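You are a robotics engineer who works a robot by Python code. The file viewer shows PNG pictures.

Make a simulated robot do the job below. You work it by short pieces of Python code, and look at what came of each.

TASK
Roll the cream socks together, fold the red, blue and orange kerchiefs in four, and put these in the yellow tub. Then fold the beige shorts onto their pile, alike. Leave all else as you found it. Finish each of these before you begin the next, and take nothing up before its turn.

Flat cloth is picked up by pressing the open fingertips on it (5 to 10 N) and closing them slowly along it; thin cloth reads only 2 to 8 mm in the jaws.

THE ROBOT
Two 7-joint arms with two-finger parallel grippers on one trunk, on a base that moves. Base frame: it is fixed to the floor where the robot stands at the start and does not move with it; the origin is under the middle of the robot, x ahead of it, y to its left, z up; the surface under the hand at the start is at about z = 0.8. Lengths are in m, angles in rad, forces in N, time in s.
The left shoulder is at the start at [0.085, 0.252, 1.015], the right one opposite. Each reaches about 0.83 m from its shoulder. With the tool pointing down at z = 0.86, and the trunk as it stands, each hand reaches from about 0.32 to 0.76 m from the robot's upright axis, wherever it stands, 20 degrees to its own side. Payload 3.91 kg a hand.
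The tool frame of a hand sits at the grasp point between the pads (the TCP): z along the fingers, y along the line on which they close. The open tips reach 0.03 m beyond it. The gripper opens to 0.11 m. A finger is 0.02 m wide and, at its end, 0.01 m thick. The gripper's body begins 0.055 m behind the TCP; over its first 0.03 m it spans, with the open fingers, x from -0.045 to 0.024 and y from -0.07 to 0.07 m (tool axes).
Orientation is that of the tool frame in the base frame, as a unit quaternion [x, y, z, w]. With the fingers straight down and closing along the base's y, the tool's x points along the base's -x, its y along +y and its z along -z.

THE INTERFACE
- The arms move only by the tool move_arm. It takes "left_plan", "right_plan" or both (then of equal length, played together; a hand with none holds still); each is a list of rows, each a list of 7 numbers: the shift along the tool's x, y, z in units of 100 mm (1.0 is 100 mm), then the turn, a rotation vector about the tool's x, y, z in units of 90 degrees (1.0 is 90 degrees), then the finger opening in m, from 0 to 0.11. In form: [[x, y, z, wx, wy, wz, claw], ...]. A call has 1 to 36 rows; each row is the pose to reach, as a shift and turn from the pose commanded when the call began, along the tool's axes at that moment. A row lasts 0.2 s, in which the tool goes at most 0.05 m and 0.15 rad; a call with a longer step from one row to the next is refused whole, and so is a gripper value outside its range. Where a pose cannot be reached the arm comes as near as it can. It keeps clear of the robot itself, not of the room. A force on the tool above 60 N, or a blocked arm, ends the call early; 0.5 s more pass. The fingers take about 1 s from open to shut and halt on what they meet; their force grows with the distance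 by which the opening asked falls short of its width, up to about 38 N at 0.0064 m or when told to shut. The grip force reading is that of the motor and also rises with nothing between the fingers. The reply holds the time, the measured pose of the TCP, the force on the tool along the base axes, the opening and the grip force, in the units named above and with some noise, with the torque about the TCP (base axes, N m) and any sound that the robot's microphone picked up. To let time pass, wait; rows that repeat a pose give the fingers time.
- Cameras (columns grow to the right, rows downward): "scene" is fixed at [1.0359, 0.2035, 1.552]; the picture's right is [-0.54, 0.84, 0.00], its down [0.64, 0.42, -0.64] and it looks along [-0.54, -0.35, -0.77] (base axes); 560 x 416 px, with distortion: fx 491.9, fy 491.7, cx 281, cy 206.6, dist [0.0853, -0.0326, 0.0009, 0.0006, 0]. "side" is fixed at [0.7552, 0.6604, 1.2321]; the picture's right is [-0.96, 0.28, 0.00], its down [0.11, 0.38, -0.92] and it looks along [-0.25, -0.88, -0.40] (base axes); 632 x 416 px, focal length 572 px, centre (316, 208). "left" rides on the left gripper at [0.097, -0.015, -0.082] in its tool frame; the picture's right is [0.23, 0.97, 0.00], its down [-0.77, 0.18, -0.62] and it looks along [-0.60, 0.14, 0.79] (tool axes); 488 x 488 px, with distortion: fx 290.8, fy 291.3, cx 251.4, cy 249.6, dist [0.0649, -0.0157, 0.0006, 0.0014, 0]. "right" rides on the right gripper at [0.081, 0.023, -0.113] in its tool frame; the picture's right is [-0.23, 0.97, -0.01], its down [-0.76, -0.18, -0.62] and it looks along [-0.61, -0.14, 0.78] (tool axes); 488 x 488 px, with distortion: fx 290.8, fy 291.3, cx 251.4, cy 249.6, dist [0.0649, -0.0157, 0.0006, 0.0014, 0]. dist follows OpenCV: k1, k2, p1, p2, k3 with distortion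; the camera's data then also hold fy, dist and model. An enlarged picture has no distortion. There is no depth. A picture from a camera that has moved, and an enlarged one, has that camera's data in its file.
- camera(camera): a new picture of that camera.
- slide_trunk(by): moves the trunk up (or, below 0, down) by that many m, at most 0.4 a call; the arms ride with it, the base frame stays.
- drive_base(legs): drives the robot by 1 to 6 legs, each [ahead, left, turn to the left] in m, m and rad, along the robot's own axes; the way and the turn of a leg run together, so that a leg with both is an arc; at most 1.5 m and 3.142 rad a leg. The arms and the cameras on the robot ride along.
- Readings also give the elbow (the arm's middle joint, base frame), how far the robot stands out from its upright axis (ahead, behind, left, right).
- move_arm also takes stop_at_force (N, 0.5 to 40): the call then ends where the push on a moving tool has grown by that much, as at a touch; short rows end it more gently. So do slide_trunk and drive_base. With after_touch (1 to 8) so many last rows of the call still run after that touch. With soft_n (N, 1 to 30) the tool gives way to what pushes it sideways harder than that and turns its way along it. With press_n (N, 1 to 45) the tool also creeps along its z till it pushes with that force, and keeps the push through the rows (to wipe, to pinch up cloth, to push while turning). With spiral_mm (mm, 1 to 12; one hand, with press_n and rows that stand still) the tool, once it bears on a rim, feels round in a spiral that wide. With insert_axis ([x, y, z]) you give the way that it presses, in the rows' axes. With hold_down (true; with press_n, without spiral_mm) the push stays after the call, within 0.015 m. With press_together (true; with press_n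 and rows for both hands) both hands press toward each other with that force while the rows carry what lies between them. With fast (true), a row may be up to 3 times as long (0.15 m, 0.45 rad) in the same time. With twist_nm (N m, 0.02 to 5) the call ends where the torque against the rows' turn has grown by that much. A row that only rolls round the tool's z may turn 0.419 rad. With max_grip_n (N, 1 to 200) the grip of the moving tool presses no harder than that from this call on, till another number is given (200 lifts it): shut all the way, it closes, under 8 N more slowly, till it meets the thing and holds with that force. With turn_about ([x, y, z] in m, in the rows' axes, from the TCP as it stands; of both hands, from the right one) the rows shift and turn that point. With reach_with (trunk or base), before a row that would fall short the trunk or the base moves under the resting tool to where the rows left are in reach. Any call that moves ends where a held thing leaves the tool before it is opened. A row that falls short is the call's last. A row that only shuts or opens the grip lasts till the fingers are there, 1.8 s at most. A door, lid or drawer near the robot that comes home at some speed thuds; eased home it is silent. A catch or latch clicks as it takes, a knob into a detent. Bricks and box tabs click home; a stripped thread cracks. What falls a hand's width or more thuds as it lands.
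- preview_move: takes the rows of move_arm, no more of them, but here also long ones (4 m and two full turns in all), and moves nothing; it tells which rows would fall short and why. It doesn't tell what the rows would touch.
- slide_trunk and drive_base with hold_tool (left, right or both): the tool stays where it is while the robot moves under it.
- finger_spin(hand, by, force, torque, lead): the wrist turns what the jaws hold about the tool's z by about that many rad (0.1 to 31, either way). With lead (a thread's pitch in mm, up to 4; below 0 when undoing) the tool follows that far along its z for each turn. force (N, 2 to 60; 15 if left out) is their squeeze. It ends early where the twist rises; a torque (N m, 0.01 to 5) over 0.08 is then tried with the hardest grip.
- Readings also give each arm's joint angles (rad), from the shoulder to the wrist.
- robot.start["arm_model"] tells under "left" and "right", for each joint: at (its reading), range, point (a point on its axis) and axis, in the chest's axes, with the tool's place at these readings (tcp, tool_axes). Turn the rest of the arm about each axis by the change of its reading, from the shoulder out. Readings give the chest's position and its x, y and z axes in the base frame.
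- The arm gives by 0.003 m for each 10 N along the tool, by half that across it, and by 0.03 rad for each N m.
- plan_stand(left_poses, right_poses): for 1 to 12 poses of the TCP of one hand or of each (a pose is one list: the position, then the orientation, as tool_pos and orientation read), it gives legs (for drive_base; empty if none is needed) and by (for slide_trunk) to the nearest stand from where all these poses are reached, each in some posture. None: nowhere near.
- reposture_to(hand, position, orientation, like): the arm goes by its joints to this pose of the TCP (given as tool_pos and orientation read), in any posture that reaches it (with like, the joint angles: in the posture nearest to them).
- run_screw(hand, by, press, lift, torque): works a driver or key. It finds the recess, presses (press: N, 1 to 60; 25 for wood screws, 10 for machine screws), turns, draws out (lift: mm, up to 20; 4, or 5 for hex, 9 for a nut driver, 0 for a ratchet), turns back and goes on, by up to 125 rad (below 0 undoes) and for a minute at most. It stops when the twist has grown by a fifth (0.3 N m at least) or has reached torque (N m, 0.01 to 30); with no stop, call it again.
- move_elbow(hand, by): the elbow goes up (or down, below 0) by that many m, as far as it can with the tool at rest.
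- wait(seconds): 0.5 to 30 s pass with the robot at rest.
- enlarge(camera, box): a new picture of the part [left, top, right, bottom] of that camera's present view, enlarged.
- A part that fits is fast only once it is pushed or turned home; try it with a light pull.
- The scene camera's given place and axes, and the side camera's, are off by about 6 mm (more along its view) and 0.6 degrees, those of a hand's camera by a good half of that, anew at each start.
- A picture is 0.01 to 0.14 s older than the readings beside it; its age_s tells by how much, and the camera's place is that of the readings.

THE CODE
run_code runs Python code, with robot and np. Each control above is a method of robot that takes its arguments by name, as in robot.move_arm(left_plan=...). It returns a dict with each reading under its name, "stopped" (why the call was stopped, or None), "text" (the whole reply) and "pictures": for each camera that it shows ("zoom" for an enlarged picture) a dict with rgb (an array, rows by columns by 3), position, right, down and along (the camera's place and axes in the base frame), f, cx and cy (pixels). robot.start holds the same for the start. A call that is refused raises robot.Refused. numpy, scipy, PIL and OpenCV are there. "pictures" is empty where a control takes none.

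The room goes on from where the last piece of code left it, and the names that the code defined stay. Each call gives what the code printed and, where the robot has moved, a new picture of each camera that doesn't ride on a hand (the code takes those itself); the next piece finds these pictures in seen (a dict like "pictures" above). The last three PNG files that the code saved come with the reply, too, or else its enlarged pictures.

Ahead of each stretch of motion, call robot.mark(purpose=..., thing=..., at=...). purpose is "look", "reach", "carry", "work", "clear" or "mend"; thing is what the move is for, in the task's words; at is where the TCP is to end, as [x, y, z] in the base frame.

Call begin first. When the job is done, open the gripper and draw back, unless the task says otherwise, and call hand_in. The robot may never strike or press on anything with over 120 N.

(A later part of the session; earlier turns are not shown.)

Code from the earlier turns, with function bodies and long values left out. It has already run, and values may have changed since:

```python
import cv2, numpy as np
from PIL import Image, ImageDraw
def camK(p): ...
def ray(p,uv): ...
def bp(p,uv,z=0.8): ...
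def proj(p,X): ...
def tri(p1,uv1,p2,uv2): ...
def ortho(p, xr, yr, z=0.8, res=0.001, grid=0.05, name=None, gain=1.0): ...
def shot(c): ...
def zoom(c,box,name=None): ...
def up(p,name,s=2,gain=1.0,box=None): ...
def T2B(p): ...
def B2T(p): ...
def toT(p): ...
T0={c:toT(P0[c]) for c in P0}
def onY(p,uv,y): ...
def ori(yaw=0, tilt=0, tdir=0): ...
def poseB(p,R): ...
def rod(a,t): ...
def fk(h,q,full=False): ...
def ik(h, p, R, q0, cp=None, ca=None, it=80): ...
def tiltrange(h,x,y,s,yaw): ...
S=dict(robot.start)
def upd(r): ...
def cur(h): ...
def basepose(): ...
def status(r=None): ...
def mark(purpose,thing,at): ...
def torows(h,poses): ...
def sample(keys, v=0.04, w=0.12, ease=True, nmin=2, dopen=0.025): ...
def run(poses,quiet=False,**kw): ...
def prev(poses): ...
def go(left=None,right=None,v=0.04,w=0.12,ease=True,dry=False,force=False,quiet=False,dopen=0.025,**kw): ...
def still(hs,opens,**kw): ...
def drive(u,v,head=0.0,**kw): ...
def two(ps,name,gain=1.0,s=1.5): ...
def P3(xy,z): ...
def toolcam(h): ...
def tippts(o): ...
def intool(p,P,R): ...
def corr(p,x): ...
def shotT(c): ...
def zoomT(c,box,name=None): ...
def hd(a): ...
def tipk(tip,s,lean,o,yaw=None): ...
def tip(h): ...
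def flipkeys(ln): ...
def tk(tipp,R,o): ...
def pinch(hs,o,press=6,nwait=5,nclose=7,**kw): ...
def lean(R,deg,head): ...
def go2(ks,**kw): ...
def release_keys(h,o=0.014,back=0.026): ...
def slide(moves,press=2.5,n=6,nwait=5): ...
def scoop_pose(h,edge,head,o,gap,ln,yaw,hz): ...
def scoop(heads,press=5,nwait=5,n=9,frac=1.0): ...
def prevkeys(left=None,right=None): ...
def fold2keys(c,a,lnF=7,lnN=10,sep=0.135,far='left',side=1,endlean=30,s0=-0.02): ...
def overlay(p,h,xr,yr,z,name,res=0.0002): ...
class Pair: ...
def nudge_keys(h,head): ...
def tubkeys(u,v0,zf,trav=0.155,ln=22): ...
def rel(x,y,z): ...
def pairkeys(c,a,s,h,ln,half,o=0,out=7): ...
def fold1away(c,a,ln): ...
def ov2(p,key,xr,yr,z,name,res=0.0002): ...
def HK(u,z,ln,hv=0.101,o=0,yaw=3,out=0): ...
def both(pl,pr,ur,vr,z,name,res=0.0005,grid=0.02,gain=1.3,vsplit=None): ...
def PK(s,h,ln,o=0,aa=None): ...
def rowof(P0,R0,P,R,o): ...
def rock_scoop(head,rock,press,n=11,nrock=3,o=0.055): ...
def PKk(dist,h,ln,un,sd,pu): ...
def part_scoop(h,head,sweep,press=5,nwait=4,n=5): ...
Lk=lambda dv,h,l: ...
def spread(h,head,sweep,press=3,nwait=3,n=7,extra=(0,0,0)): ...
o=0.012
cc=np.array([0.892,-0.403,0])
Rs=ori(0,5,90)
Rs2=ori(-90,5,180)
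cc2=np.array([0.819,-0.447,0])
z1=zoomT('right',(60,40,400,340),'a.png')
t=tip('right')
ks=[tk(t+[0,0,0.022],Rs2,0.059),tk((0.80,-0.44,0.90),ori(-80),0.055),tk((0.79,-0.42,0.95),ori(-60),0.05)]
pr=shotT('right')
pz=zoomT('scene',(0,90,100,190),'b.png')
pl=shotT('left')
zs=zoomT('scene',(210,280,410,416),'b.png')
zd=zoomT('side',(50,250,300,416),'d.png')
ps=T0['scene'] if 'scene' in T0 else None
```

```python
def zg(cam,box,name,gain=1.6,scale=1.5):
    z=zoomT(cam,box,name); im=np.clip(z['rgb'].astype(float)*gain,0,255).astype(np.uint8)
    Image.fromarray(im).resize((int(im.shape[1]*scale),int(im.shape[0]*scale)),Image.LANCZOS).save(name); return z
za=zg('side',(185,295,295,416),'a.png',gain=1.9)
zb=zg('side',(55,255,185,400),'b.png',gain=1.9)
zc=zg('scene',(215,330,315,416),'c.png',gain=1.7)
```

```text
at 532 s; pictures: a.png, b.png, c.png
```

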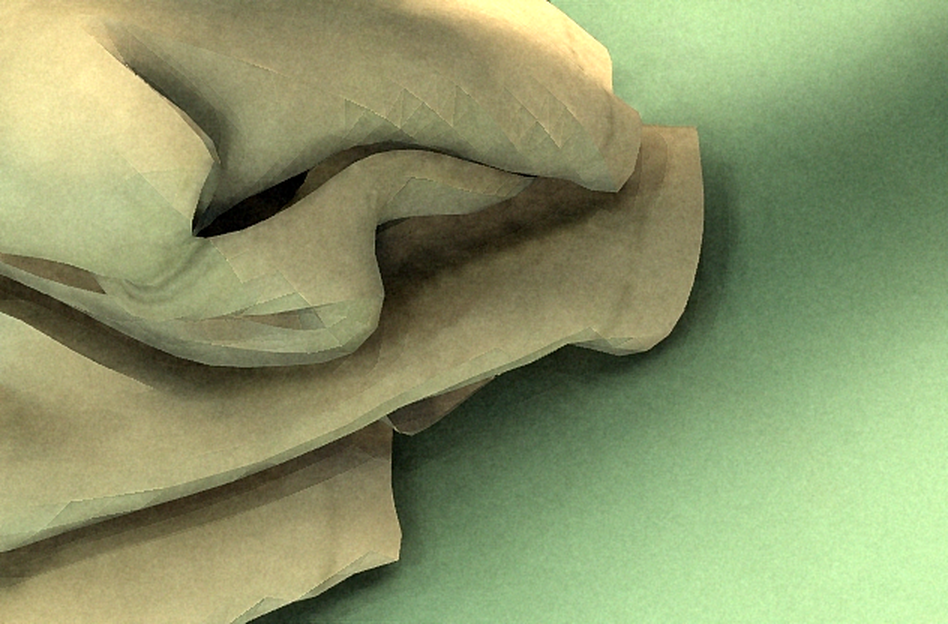

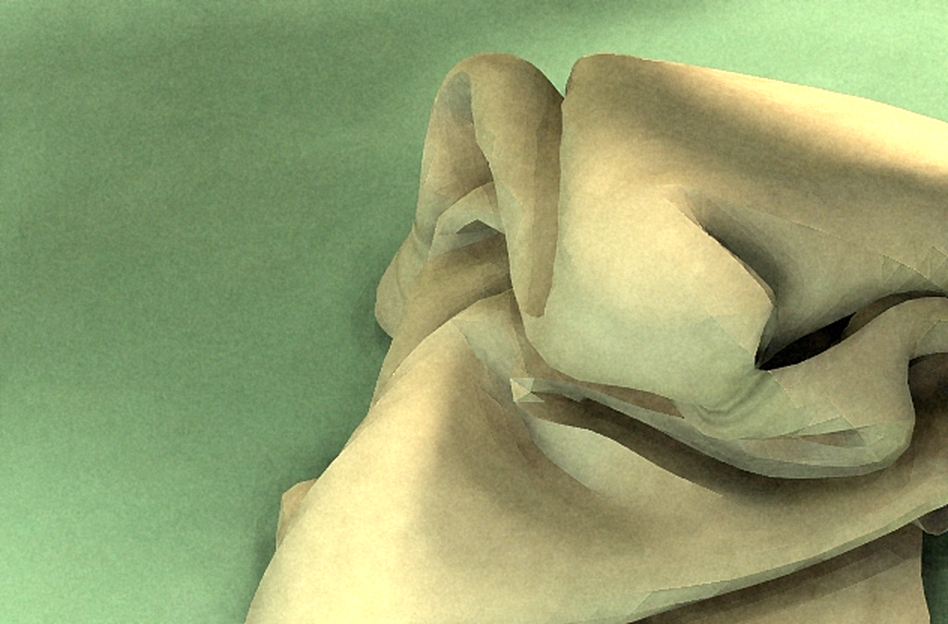

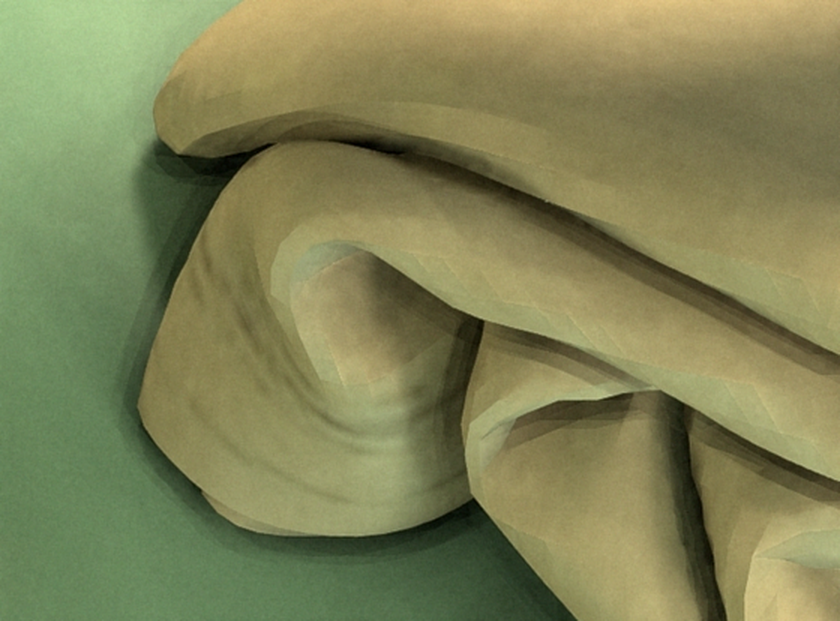

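```python
mark('reach','beige shorts',(0.60,0.47,1.0))
drive(0.13,0.20)
pl=shotT('left'); pr=shotT('right'); two([pl,pr],'c.png')
zp=zg('scene',(90,30,250,160),'a.png',gain=1.4); zq=zg('side',(270,110,420,195),'b.png',gain=1.5)
```

```text
left p [0.6144 0.4781 1.0003] z [ 0.  0. -1.] yaw -242.3 open 0.0365 grip 0.0 F [-0.9 -0.   0.1] elb [0.42 0.7  1.09]
right p [ 0.7333 -0.0225  0.9755] z [-0.02 -0.01 -1.  ] yaw -59.1 open 0.05 grip 0.0 F [ 3.5  0.1 -2.4] elb [ 0.5  -0.21  1.09]
t 536.1 base [0.133 0.204 0.013]
at 536 s; pictures: scene, side, c.png, a.png, b.png
```

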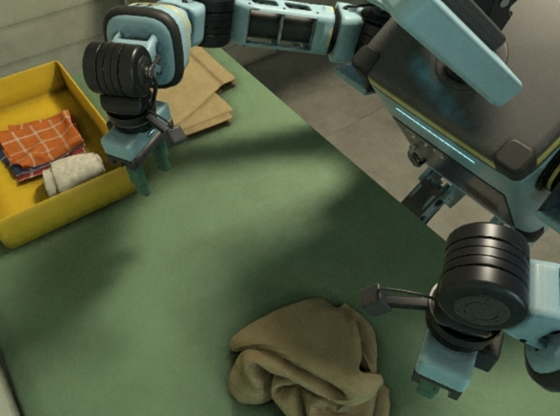

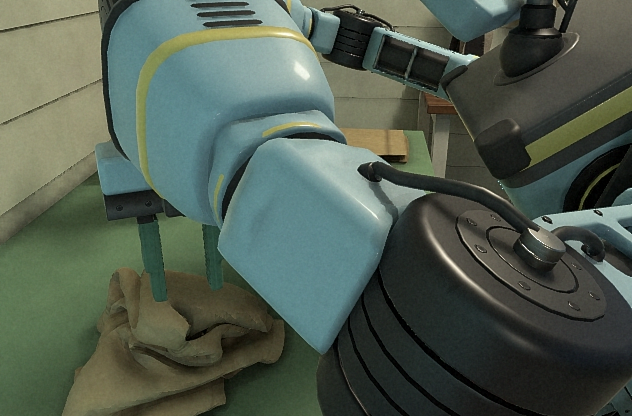

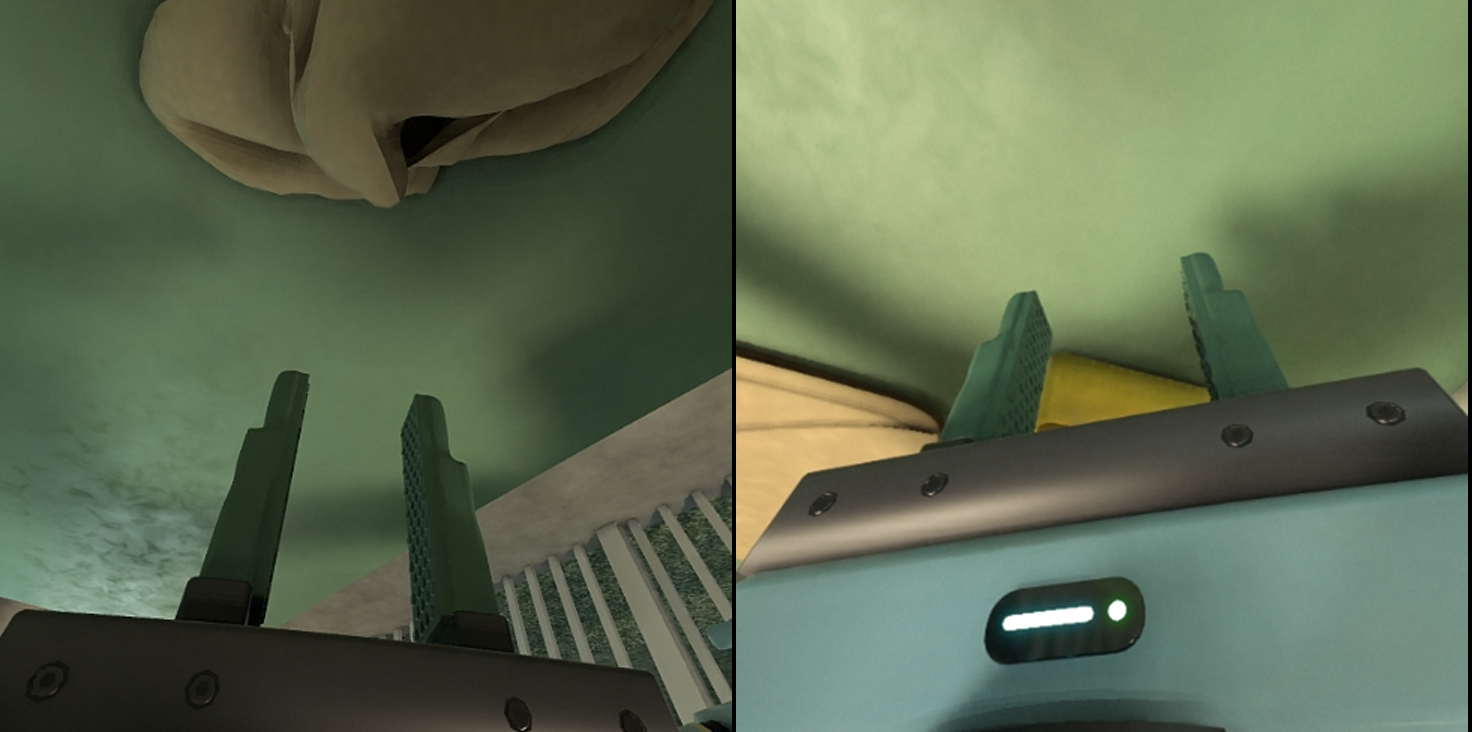

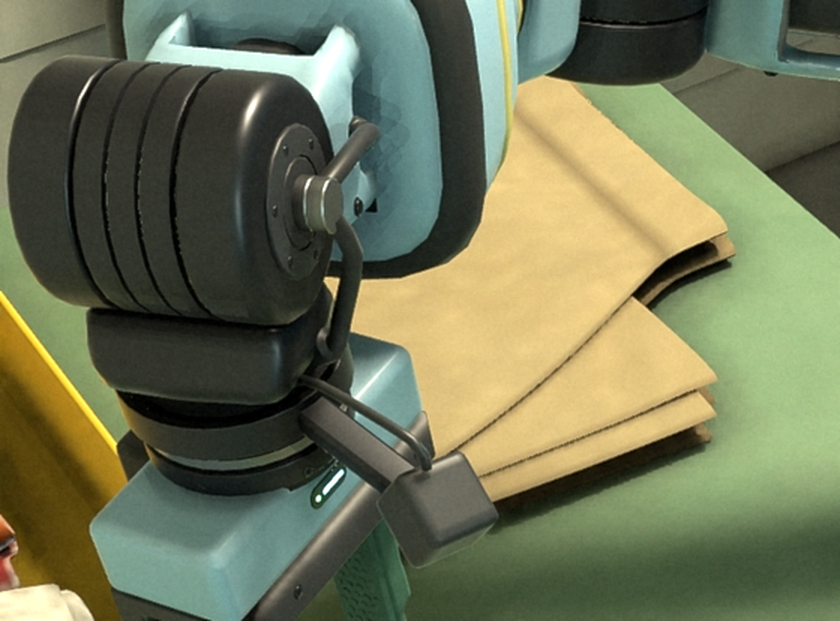

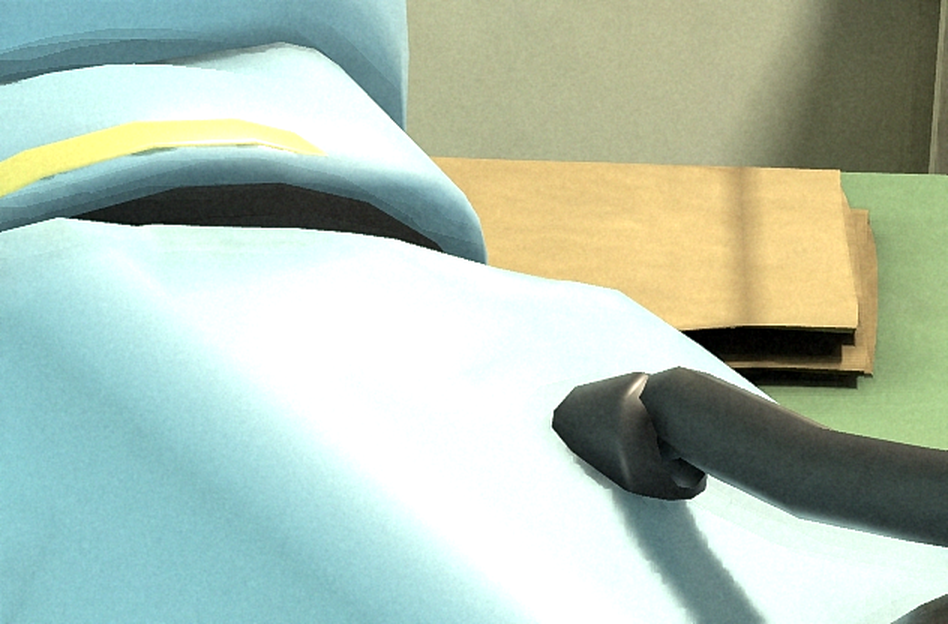

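```python
kL=tk((0.715,0.32,0.985),ori(117),0.05)
mark('reach','beige shorts',kL[0])
go(left=[kL],v=0.035)
pl=shotT('left')
im=np.clip(pl['rgb'].astype(float)*1.6,0,255).astype(np.uint8); Image.fromarray(im).resize((976,976),Image.LANCZOS).save('a.png')
ortho(pl,(0.50,0.86),(0.18,0.54),z=0.83,res=0.0004,grid=0.02,name='b.png',gain=1.7)
```

```text
7 rows; preview: every row is in reach
left p [0.7152 0.3196 1.0147] z [-0.  0. -1.] yaw -243.2 open 0.0505 grip 0.0 F [-0.7 -0.4 -0.2] elb [0.52 0.54 1.12]
right p [ 0.7332 -0.0226  0.9754] z [-0.02 -0.01 -1.  ] yaw -59.1 open 0.05 grip 0.1 F [ 3.5 -0.1 -2.3] elb [ 0.5  -0.21  1.09]
t 537.9 base [0.133 0.204 0.013]
at 538 s; pictures: scene, side, a.png, b.png
```

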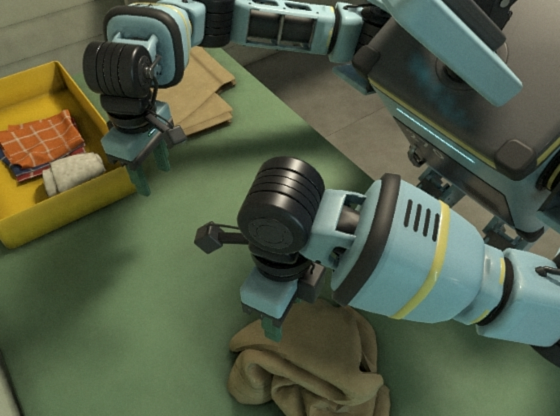

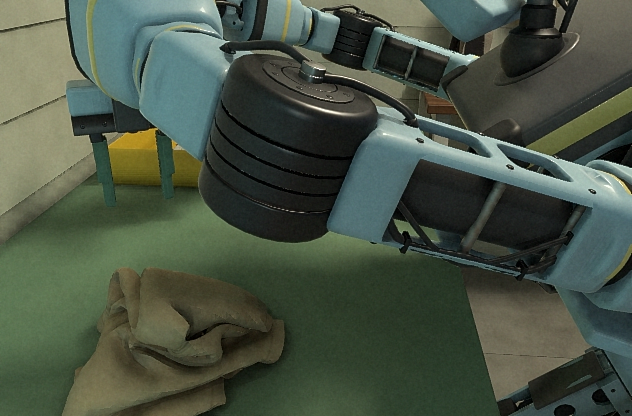

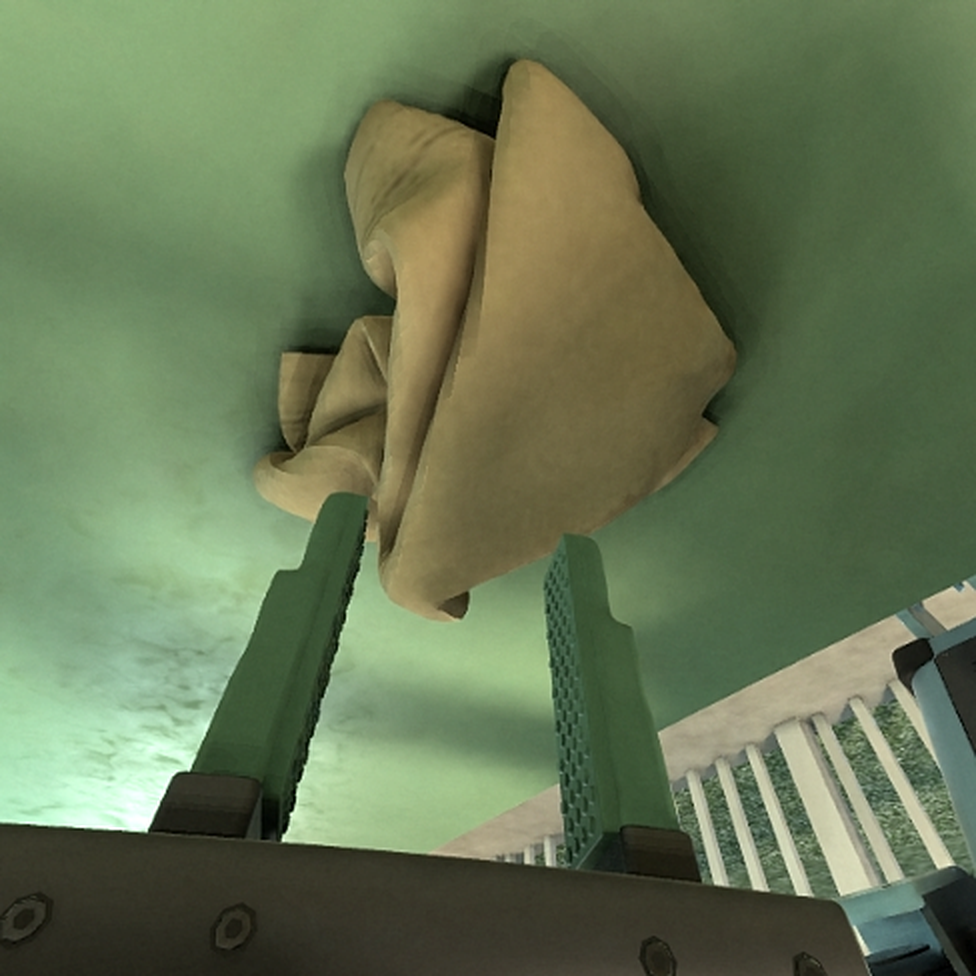

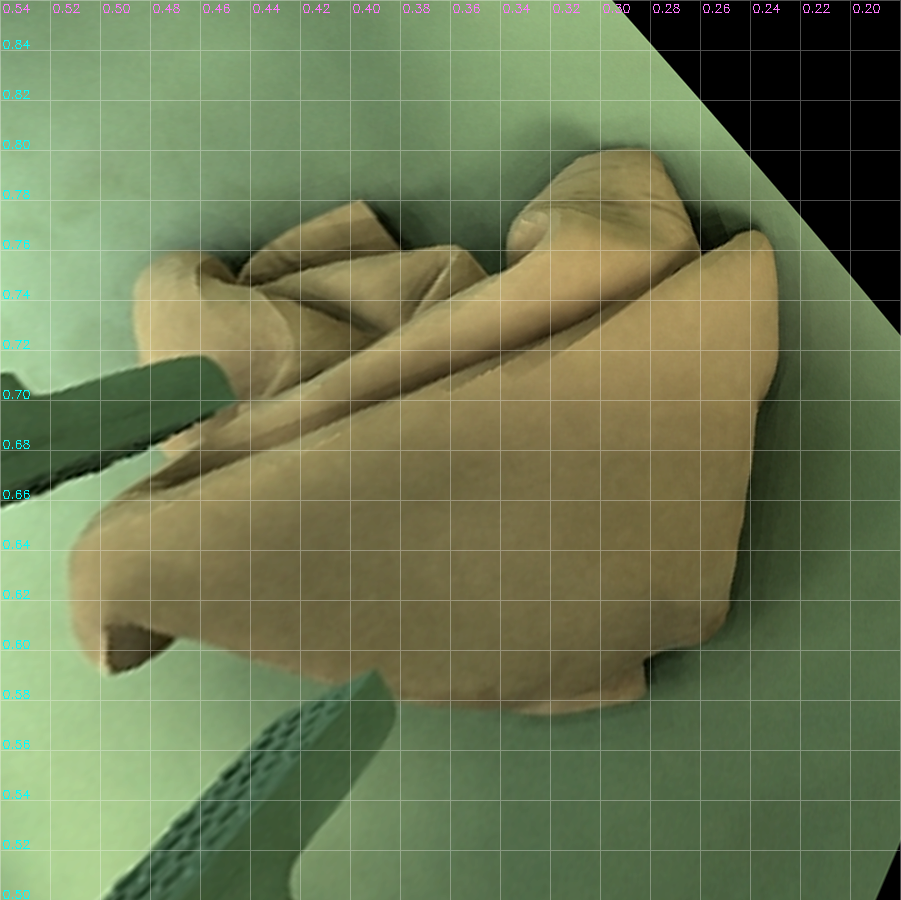

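```python
za=zg('left',(120,140,220,250),'a.png',gain=1.9,scale=2)
zb=zg('left',(160,35,270,160),'b.png',gain=1.9,scale=2)
zc=zg('left',(290,140,390,270),'c.png',gain=2.0,scale=1.5)
```

```text
at 538 s; pictures: a.png, b.png, c.png
```

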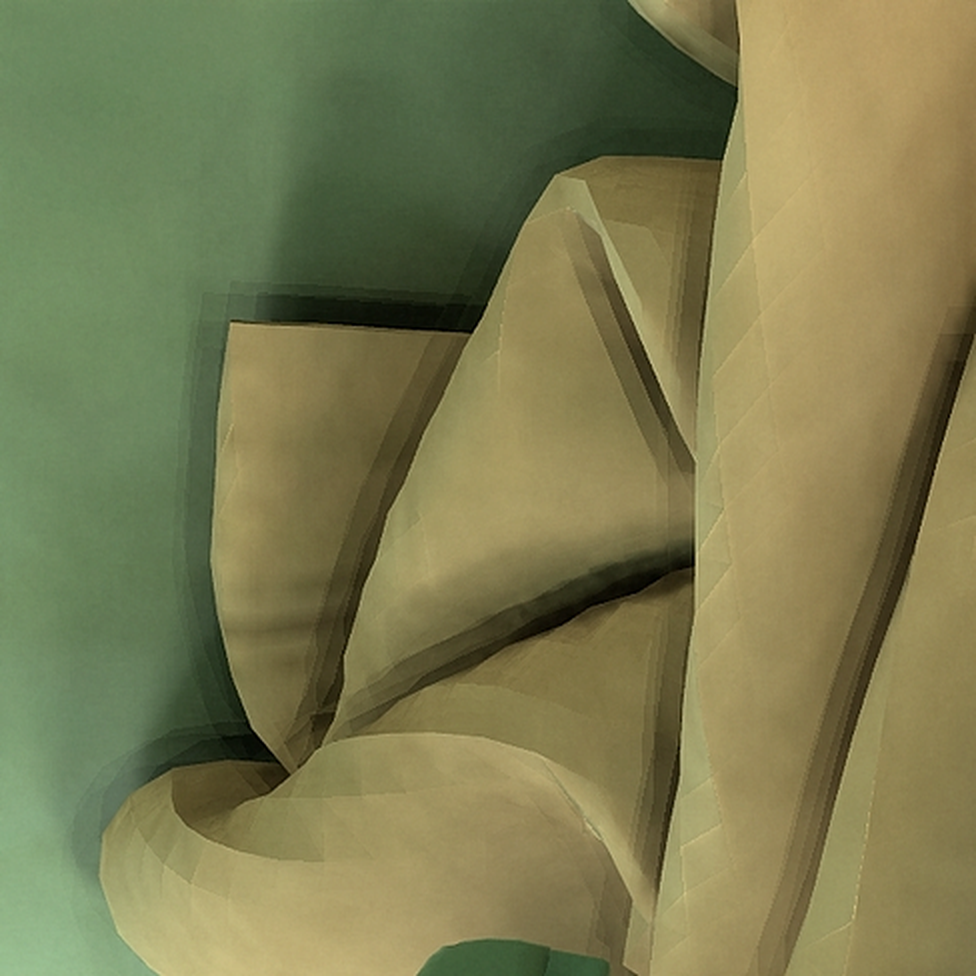

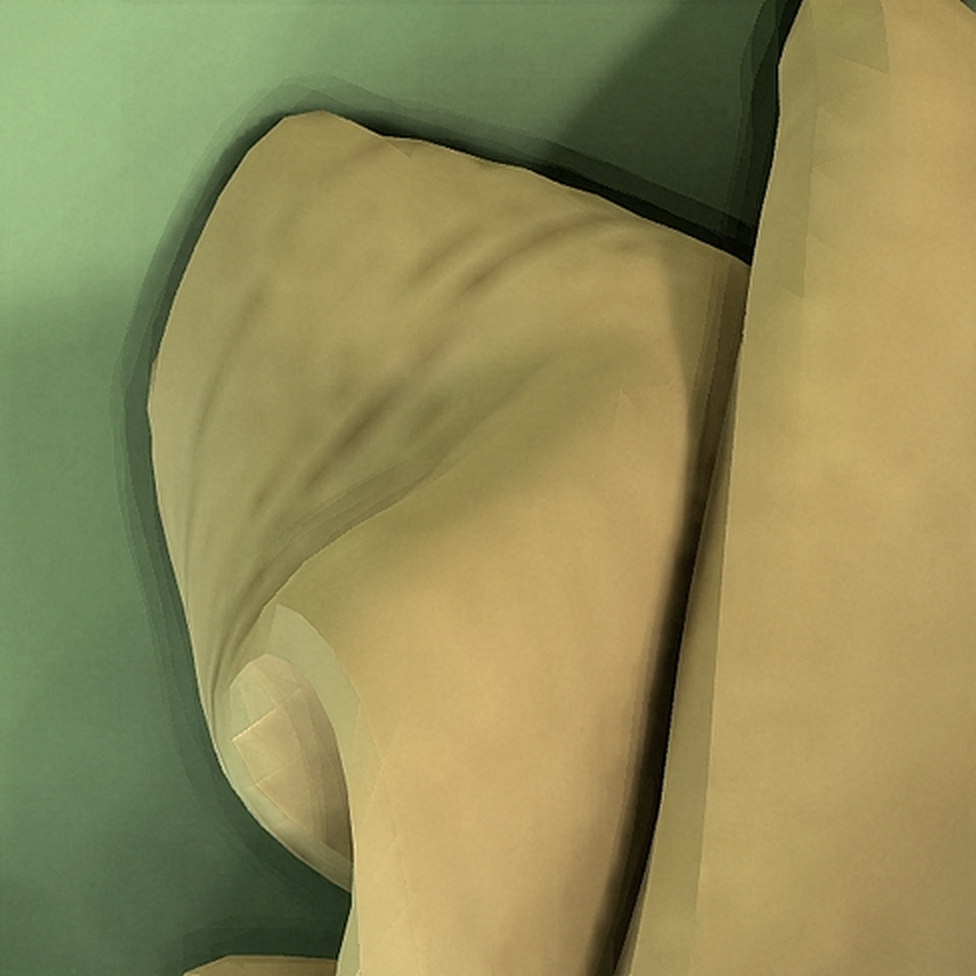

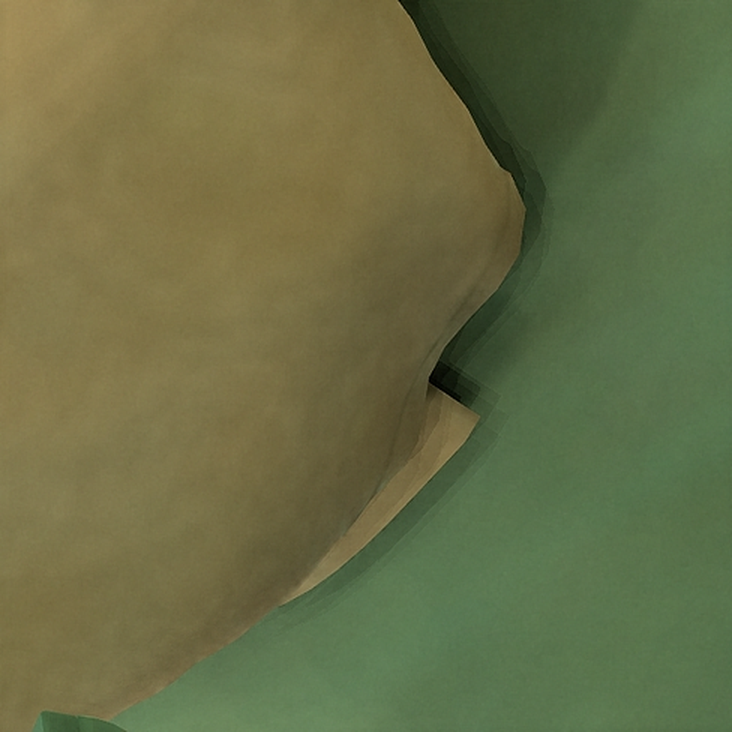

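```python
W=bp(za,np.array([(230,323),(470,333),(213,550),(250,720)])/2,0.806); print(W.round(4))
hw=np.degrees(np.arctan2(*(W[1]-W[0])[[1,0]])); hs=np.degrees(np.arctan2(*(W[2]-W[0])[[1,0]])); print(hw,hs)
cW=P3(W[0],0)+0.009*hd(hw)+0.008*hd(hs)
kL=tk(P3(cW,0.862),ori(hs+90,6,hs+90),0.036)
mark('reach','beige shorts',kL[0])
go(left=[tk((0.765,0.38,0.93),ori(170),0.042),kL],v=[0.035,0.028],w=0.14,max_grip_n=200)
pl=shotT('left')
im=np.clip(pl['rgb'].astype(float)*1.5,0,255).astype(np.uint8); Image.fromarray(im).resize((976,976),Image.LANCZOS).save('a.png')
overlay(pl,'left',(0.71,0.83),(0.34,0.49),0.806,'b.png')
```

```text
[[0.7805 0.4108 0.806 ]
 [0.7577 0.3928 0.806 ]
 [0.7674 0.4406 0.806 ]
 [0.7514 0.461  0.806 ]]
-141.71490313792344 113.68298993663376
13 rows; preview: every row is in reach
left p [0.7725 0.4143 0.892 ] z [-0.09 -0.05 -0.99] yaw -156.1 open 0.0365 grip 0.1 F [-0.9 -0.  -0.3] elb [0.52 0.57 1.06]
right p [ 0.7332 -0.0225  0.9755] z [-0.02 -0.01 -1.  ] yaw -59.1 open 0.05 grip 0.2 F [ 3.7  0.3 -2.5] elb [ 0.5  -0.21  1.09]
t 541.3 base [0.133 0.204 0.013]
at 541 s; pictures: scene, side, a.png, b.png
```

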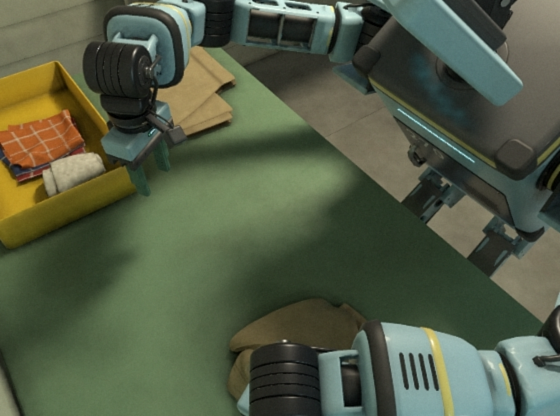

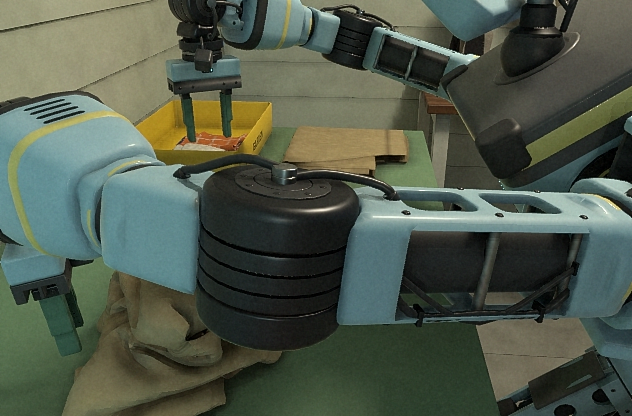

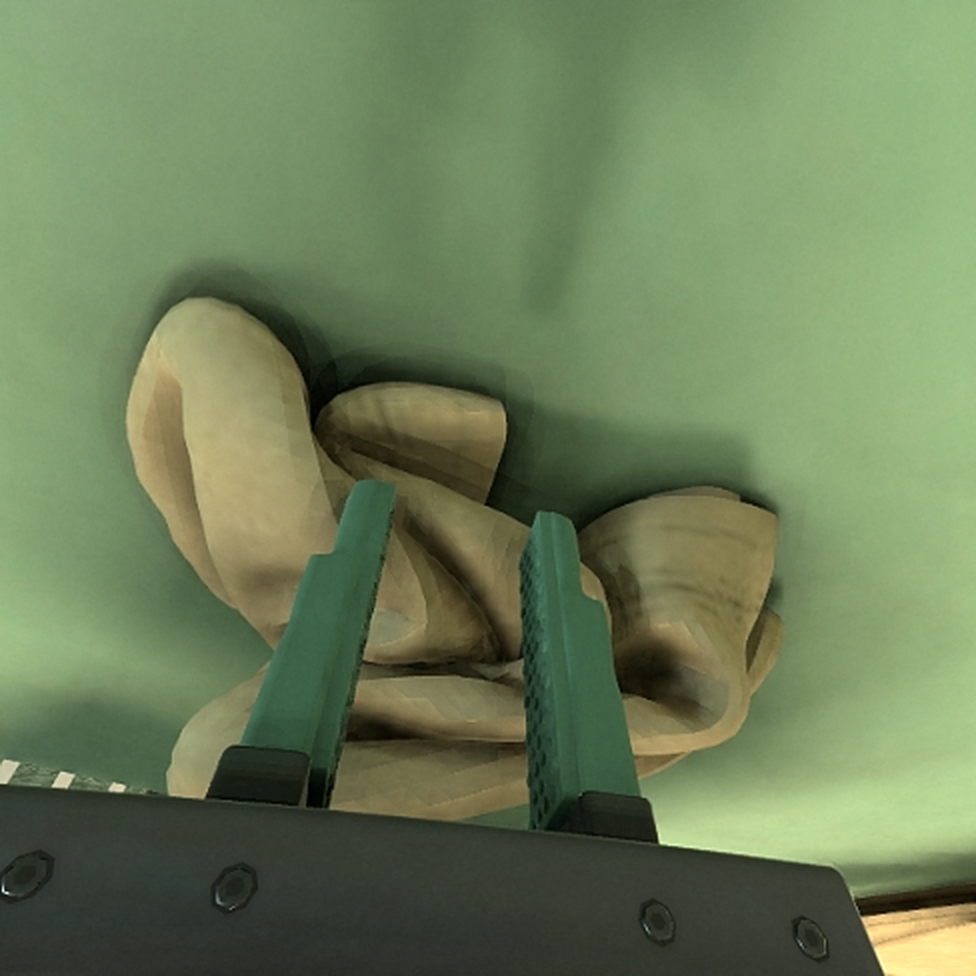

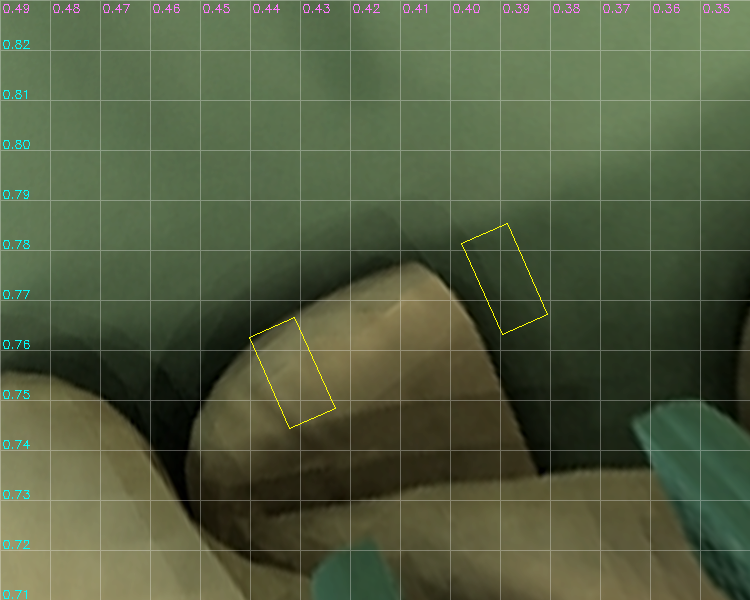

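```python
zw=zg('left',(145,175,275,275),'a.png',gain=1.9,scale=2)
zx=zg('left',(280,225,410,380),'b.png',gain=1.9,scale=2)
print(tri(za,(115,161.5),pl,(503/2,403/2)))
print(tri(za,(115,161.5),pl,(500/2,420/2)))
```

```text
(array([0.78045102, 0.4075852 , 0.81112003]), np.float64(0.00014207250975254652))
(array([0.77900628, 0.40567805, 0.81603118]), np.float64(0.0031897745744158836))
at 541 s; pictures: a.png, b.png
```

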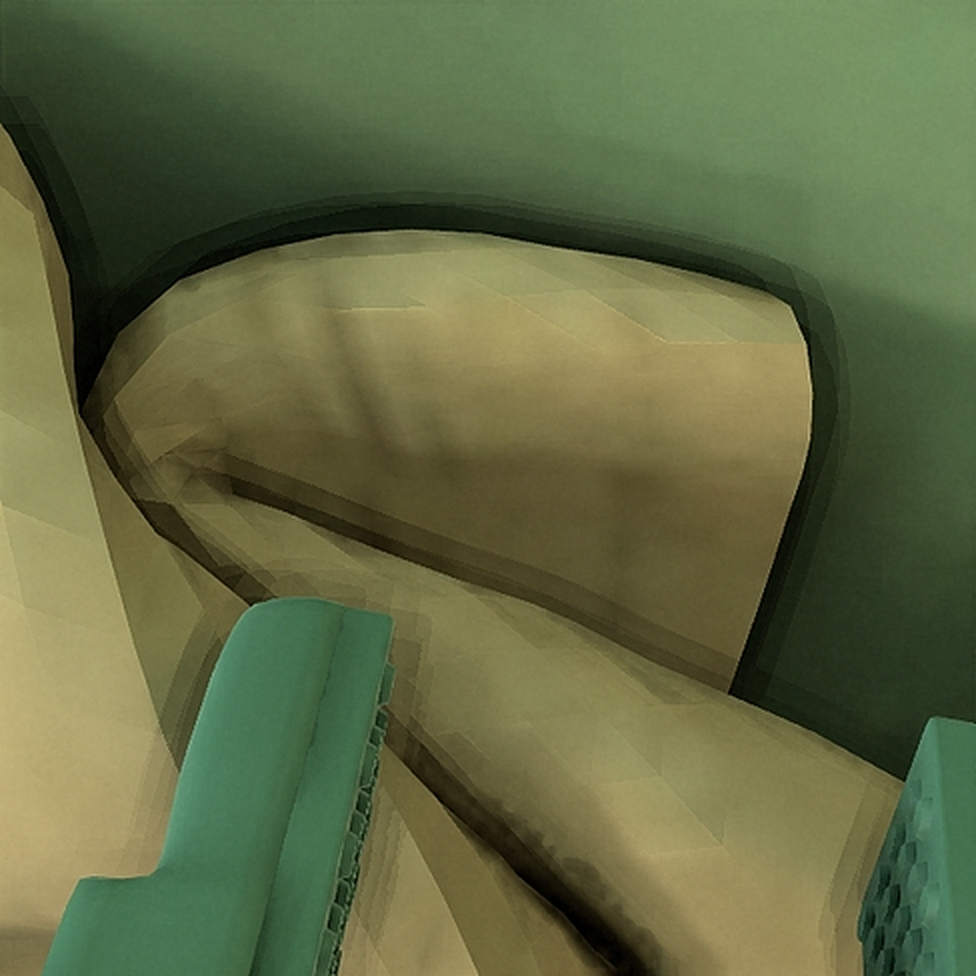

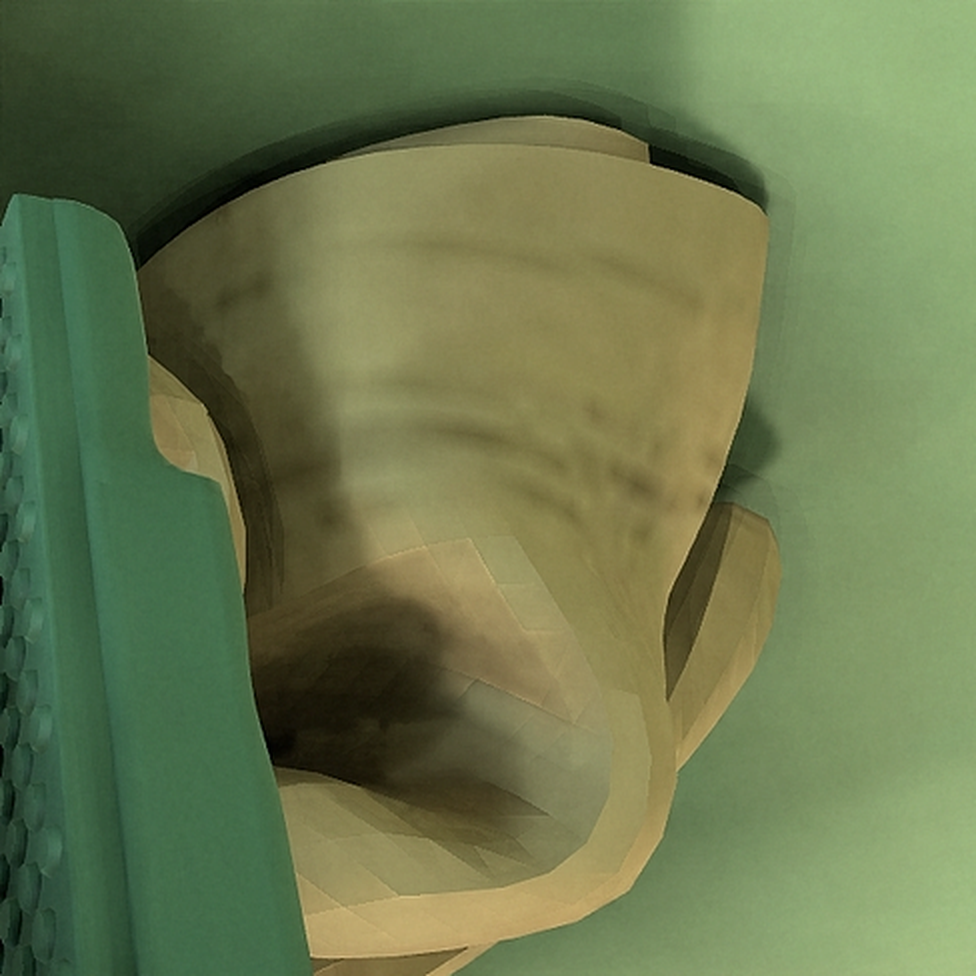

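```python
print('corner',tri(zb,(303/2,113/2),zx,(768/2,215/2)))
print('dark mid',tri(zb,(345/2,440/2),zx,(460/2,432/2)))
print('dark right',tri(zb,(520/2,243/2),zx,(632/2,487/2)))
print('hem line',tri(zb,(225/2,365/2),zx,(480/2,250/2)))
# epipolar help: mark several zb points' rays in zx
im=np.array(Image.open('b.png'))
for k,q in enumerate([(303,113),(150,400),(215,720),(750,265),(530,170),(290,610)]):
    for z in np.arange(0.80,0.90,0.01):
        P_=bp(zb,np.array([q])/2,z); uv=proj(zx,P_)[0]*2
        cv2.circle(im,(int(uv[0]),int(uv[1])),3 if abs(z-0.85)>1e-3 and z>0.801 else 6,[(255,0,0),(0,0,255),(255,255,0),(255,0,255),(0,255,255),(255,255,255)][k],-1)
Image.fromarray(im).save('c.png')
```

```text
corner (array([0.80023493, 0.28270769, 0.80192157]), np.float64(0.00030749862616864484))
dark mid (array([0.77176556, 0.30359078, 0.82651854]), np.float64(0.01703202054650354))
dark right (array([0.7720149 , 0.27561164, 0.82364702]), np.float64(0.008667435404093682))
hem line (array([0.785551  , 0.31026245, 0.80970959]), np.float64(0.01791746833453523))
at 541 s; pictures: c.png
```

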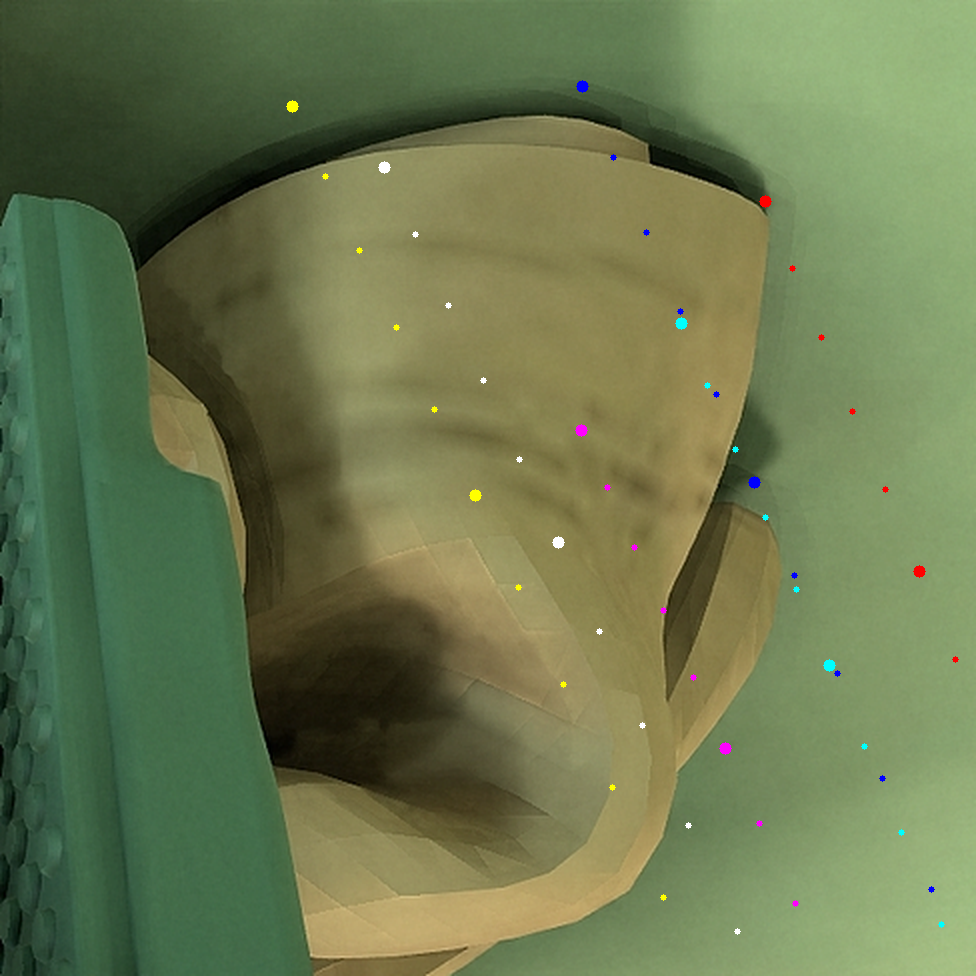

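```python
kR=tk((0.79,0.295,0.805),lean(ori(-255),12,105),0.04)
path=[tk((0.75,0.05,0.94),ori(-120),0.045),tk((0.77,0.14,0.93),ori(-190,5,90),0.042),tk((0.785,0.26,0.89),lean(ori(-255),12,105),0.04),kR]
Lp=[tk((0.765,0.43,0.83),ori(204,6,204),0),tk((0.77,0.46,0.84),ori(210,6,204),0),tk((0.775,0.48,0.85),ori(215,6,204),0),tk((0.775,0.48,0.85),ori(215,6,204),0)]
print(go(left=Lp,right=path,dry=True,v=0.045,w=0.14))
print(S['chest_position'] if 'chest_position' in S else [k for k in S.keys()])
```

```text
29 rows; preview: right hand would fall short: row 24, 26, 27, 28, 29 (row 24: the arm would meet the robot's body; short by 0.014 m and 5.358 rad; no clear posture reaches the last pose from here; it does with the base 0.1 m ahead and 0.0 to the left; it does with the tool turned by [-0.052, -0.506, -0.105] rad about the base axes; with reach_with the robot looks for a place from which the rows are in reach)
False
['stopped', 'text', 'time', 'left_tool_pos', 'left_orientation', 'left_ft_force', 'left_wrist_torque', 'left_opening', 'left_gripper_force', 'left_joint angles', 'left_elbow', 'right_tool_pos', 'right_orientation', 'right_ft_force', 'right_wrist_torque', 'right_opening', 'right_gripper_force', 'right_joint angles', 'right_elbow', 'trunk travel left (down, up)', 'robot x, y, heading', 'stands out', 'chest position', 'chest axes', 'pictures', 'arm_model', "left joints allow a turn about the tool's z of", "right joints allow a turn about the tool's z of", 'left_mean force', 'right_mean force', 'stopped in row 9 (right hand)', 'right_still pressing with']
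at 541 s; pictures: scene, side
```

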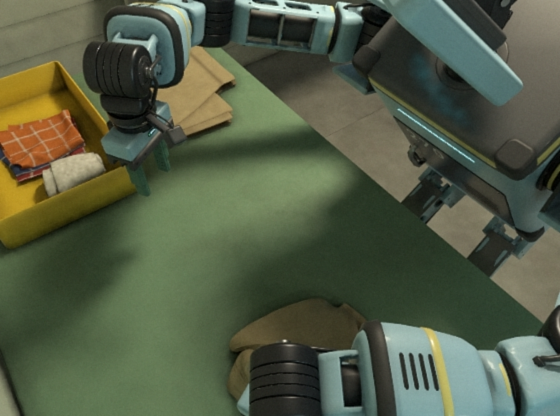

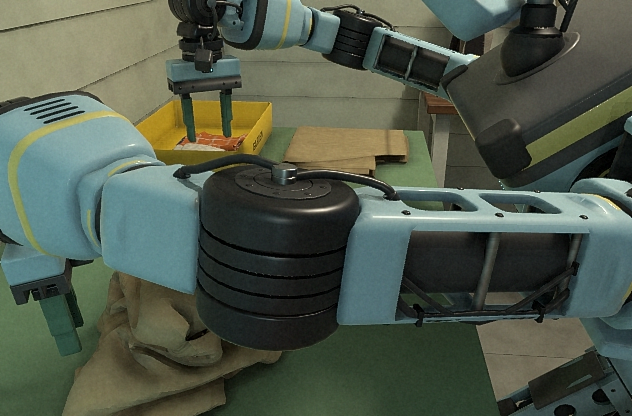

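```python
print(S['trunk travel left (down, up)'], S['chest position'], S['stands out'])
def testpair(x,z,pitch,half=0.165,yl=270,yr=-270,out=0):
    def ks(h,yaw0,yaw,sg):
        mid=tk(rel(0.62,sg*half,1.0),ori(yaw0+(yaw-yaw0)*0.5),0)
        mid2=tk(rel(0.62,sg*half,1.02),ori(yaw0+(yaw-yaw0)*0.99),0)
        return [mid,mid2,tk(rel(x,sg*half,z),lean(ori(yaw,out,-90*sg),pitch,0),0)]
    print('x',x,'z',z,'pitch',pitch,end=': ')
    return prevkeys(left=ks('left',204,yl,1),right=ks('right',-59,yr,-1))
for x,z,pt in ((0.62,1.30,45),(0.62,1.30,70),(0.68,1.30,60),(0.66,1.24,35),(0.66,1.33,90)):
    testpair(x,z,pt)
```

```text
[-0.275, 0.24] [0.2585, 0.1133, 1.0271] [0.74, 0.32, 0.44, 0.48]
x 0.62 z 1.3 pitch 45: 41 rows; preview: right hand would fall short: row 26, 27, 28, 29, 30, 31, 32, 33, 34, 35, 36 (row 26: joint 6, 7 at its end (1 is at the shoulder); short by 0.001 m and 1.344 rad; another posture of the arm reaches the last pose; with reach_with the robot looks for a place from which the rows are in reach)
x 0.62 z 1.3 pitch 70: 35 rows; preview: right hand would fall short: row 23, 24, 25, 26, 27, 28, 29, 30, 31, 32, 33, 34, 35 (row 23: joint 6, 7 at its end (1 is at the shoulder); short by 0.001 m and 1.414 rad; another posture of the arm reaches the last pose; with reach_with the robot looks for a place from which the rows are in reach)
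x 0.68 z 1.3 pitch 60: 35 rows; preview: right hand would fall short: row 24, 25, 26, 27, 28, 29, 30, 31, 32, 33, 34, 35 (row 24: joint 6, 7 at its end (1 is at the shoulder); short by 0.003 m and 1.396 rad; another posture of the arm reaches the last pose; with reach_with the robot looks for a place from which the rows are in reach)
x 0.66 z 1.24 pitch 35: 39 rows; preview: right hand would fall short: row 27, 28, 29, 30, 31, 32, 33, 34, 35, 36 (row 27: joint 6, 7 at its end (1 is at the shoulder); short by 0.001 m and 1.414 rad; another posture of the arm reaches the last pose; with reach_with the robot looks for a place from which the rows are in reach)
x 0.66 z 1.33 pitch 90: 38 rows; preview: right hand would fall short: row 22, 23, 24, 25, 26, 27, 28, 29, 30, 31, 32, 33, 34, 35, 36 (row 22: joint 6, 7 at its end (1 is at the shoulder); short by 0.002 m and 1.449 rad; another posture of the arm reaches the last pose; with reach_with the robot looks for a place from which the rows are in reach)
at 541 s; pictures: scene, side
```

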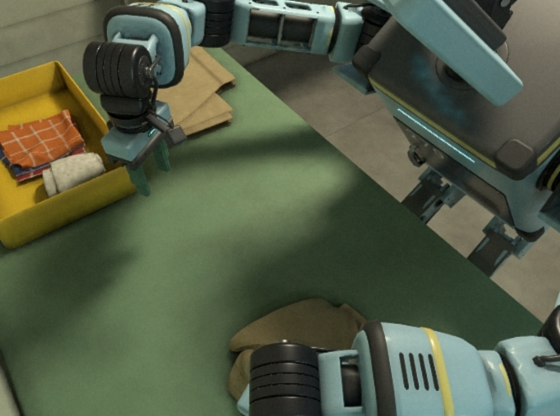

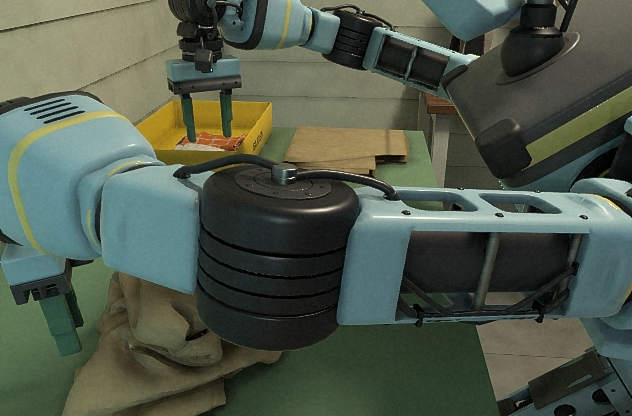

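```python
_torows0=torows
def torows(h,poses):
    rows=[list(r) for r in _torows0(h,poses)]; last=np.zeros(3)
    for r in rows:
        w=np.array(r[3:6])*np.pi/2; n=np.linalg.norm(w)
        if n>1e-6:
            alt=w*(n-2*np.pi)/n
            if np.linalg.norm(alt-last)<np.linalg.norm(w-last): w=alt
        last=w; r[3:6]=[float(x) for x in w/(np.pi/2)]
    return rows
print(S["right joints allow a turn about the tool's z of"],S["left joints allow a turn about the tool's z of"])
for x,z,pt in ((0.62,1.30,45),(0.66,1.33,70)):
    testpair(x,z,pt)
print(go(left=Lp,right=path,dry=True,v=0.045,w=0.14))
```

```text
[4.363, -1.571] [4.014, -1.92]
x 0.62 z 1.3 pitch 45: 41 rows; preview: every row is in reach
x 0.66 z 1.33 pitch 70: 35 rows; preview: every row is in reach
29 rows; preview: right hand would fall short: row 26, 27, 28, 29 (row 26: the arm would meet the robot's body; short by 0.018 m and 0.122 rad; no clear posture reaches the last pose from here; it does with the base 0.1 m ahead and 0.0 to the left; it does with the tool turned by [-0.052, -0.506, -0.105] rad about the base axes; with reach_with the robot looks for a place from which the rows are in reach)
False
at 541 s; pictures: scene, side
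```

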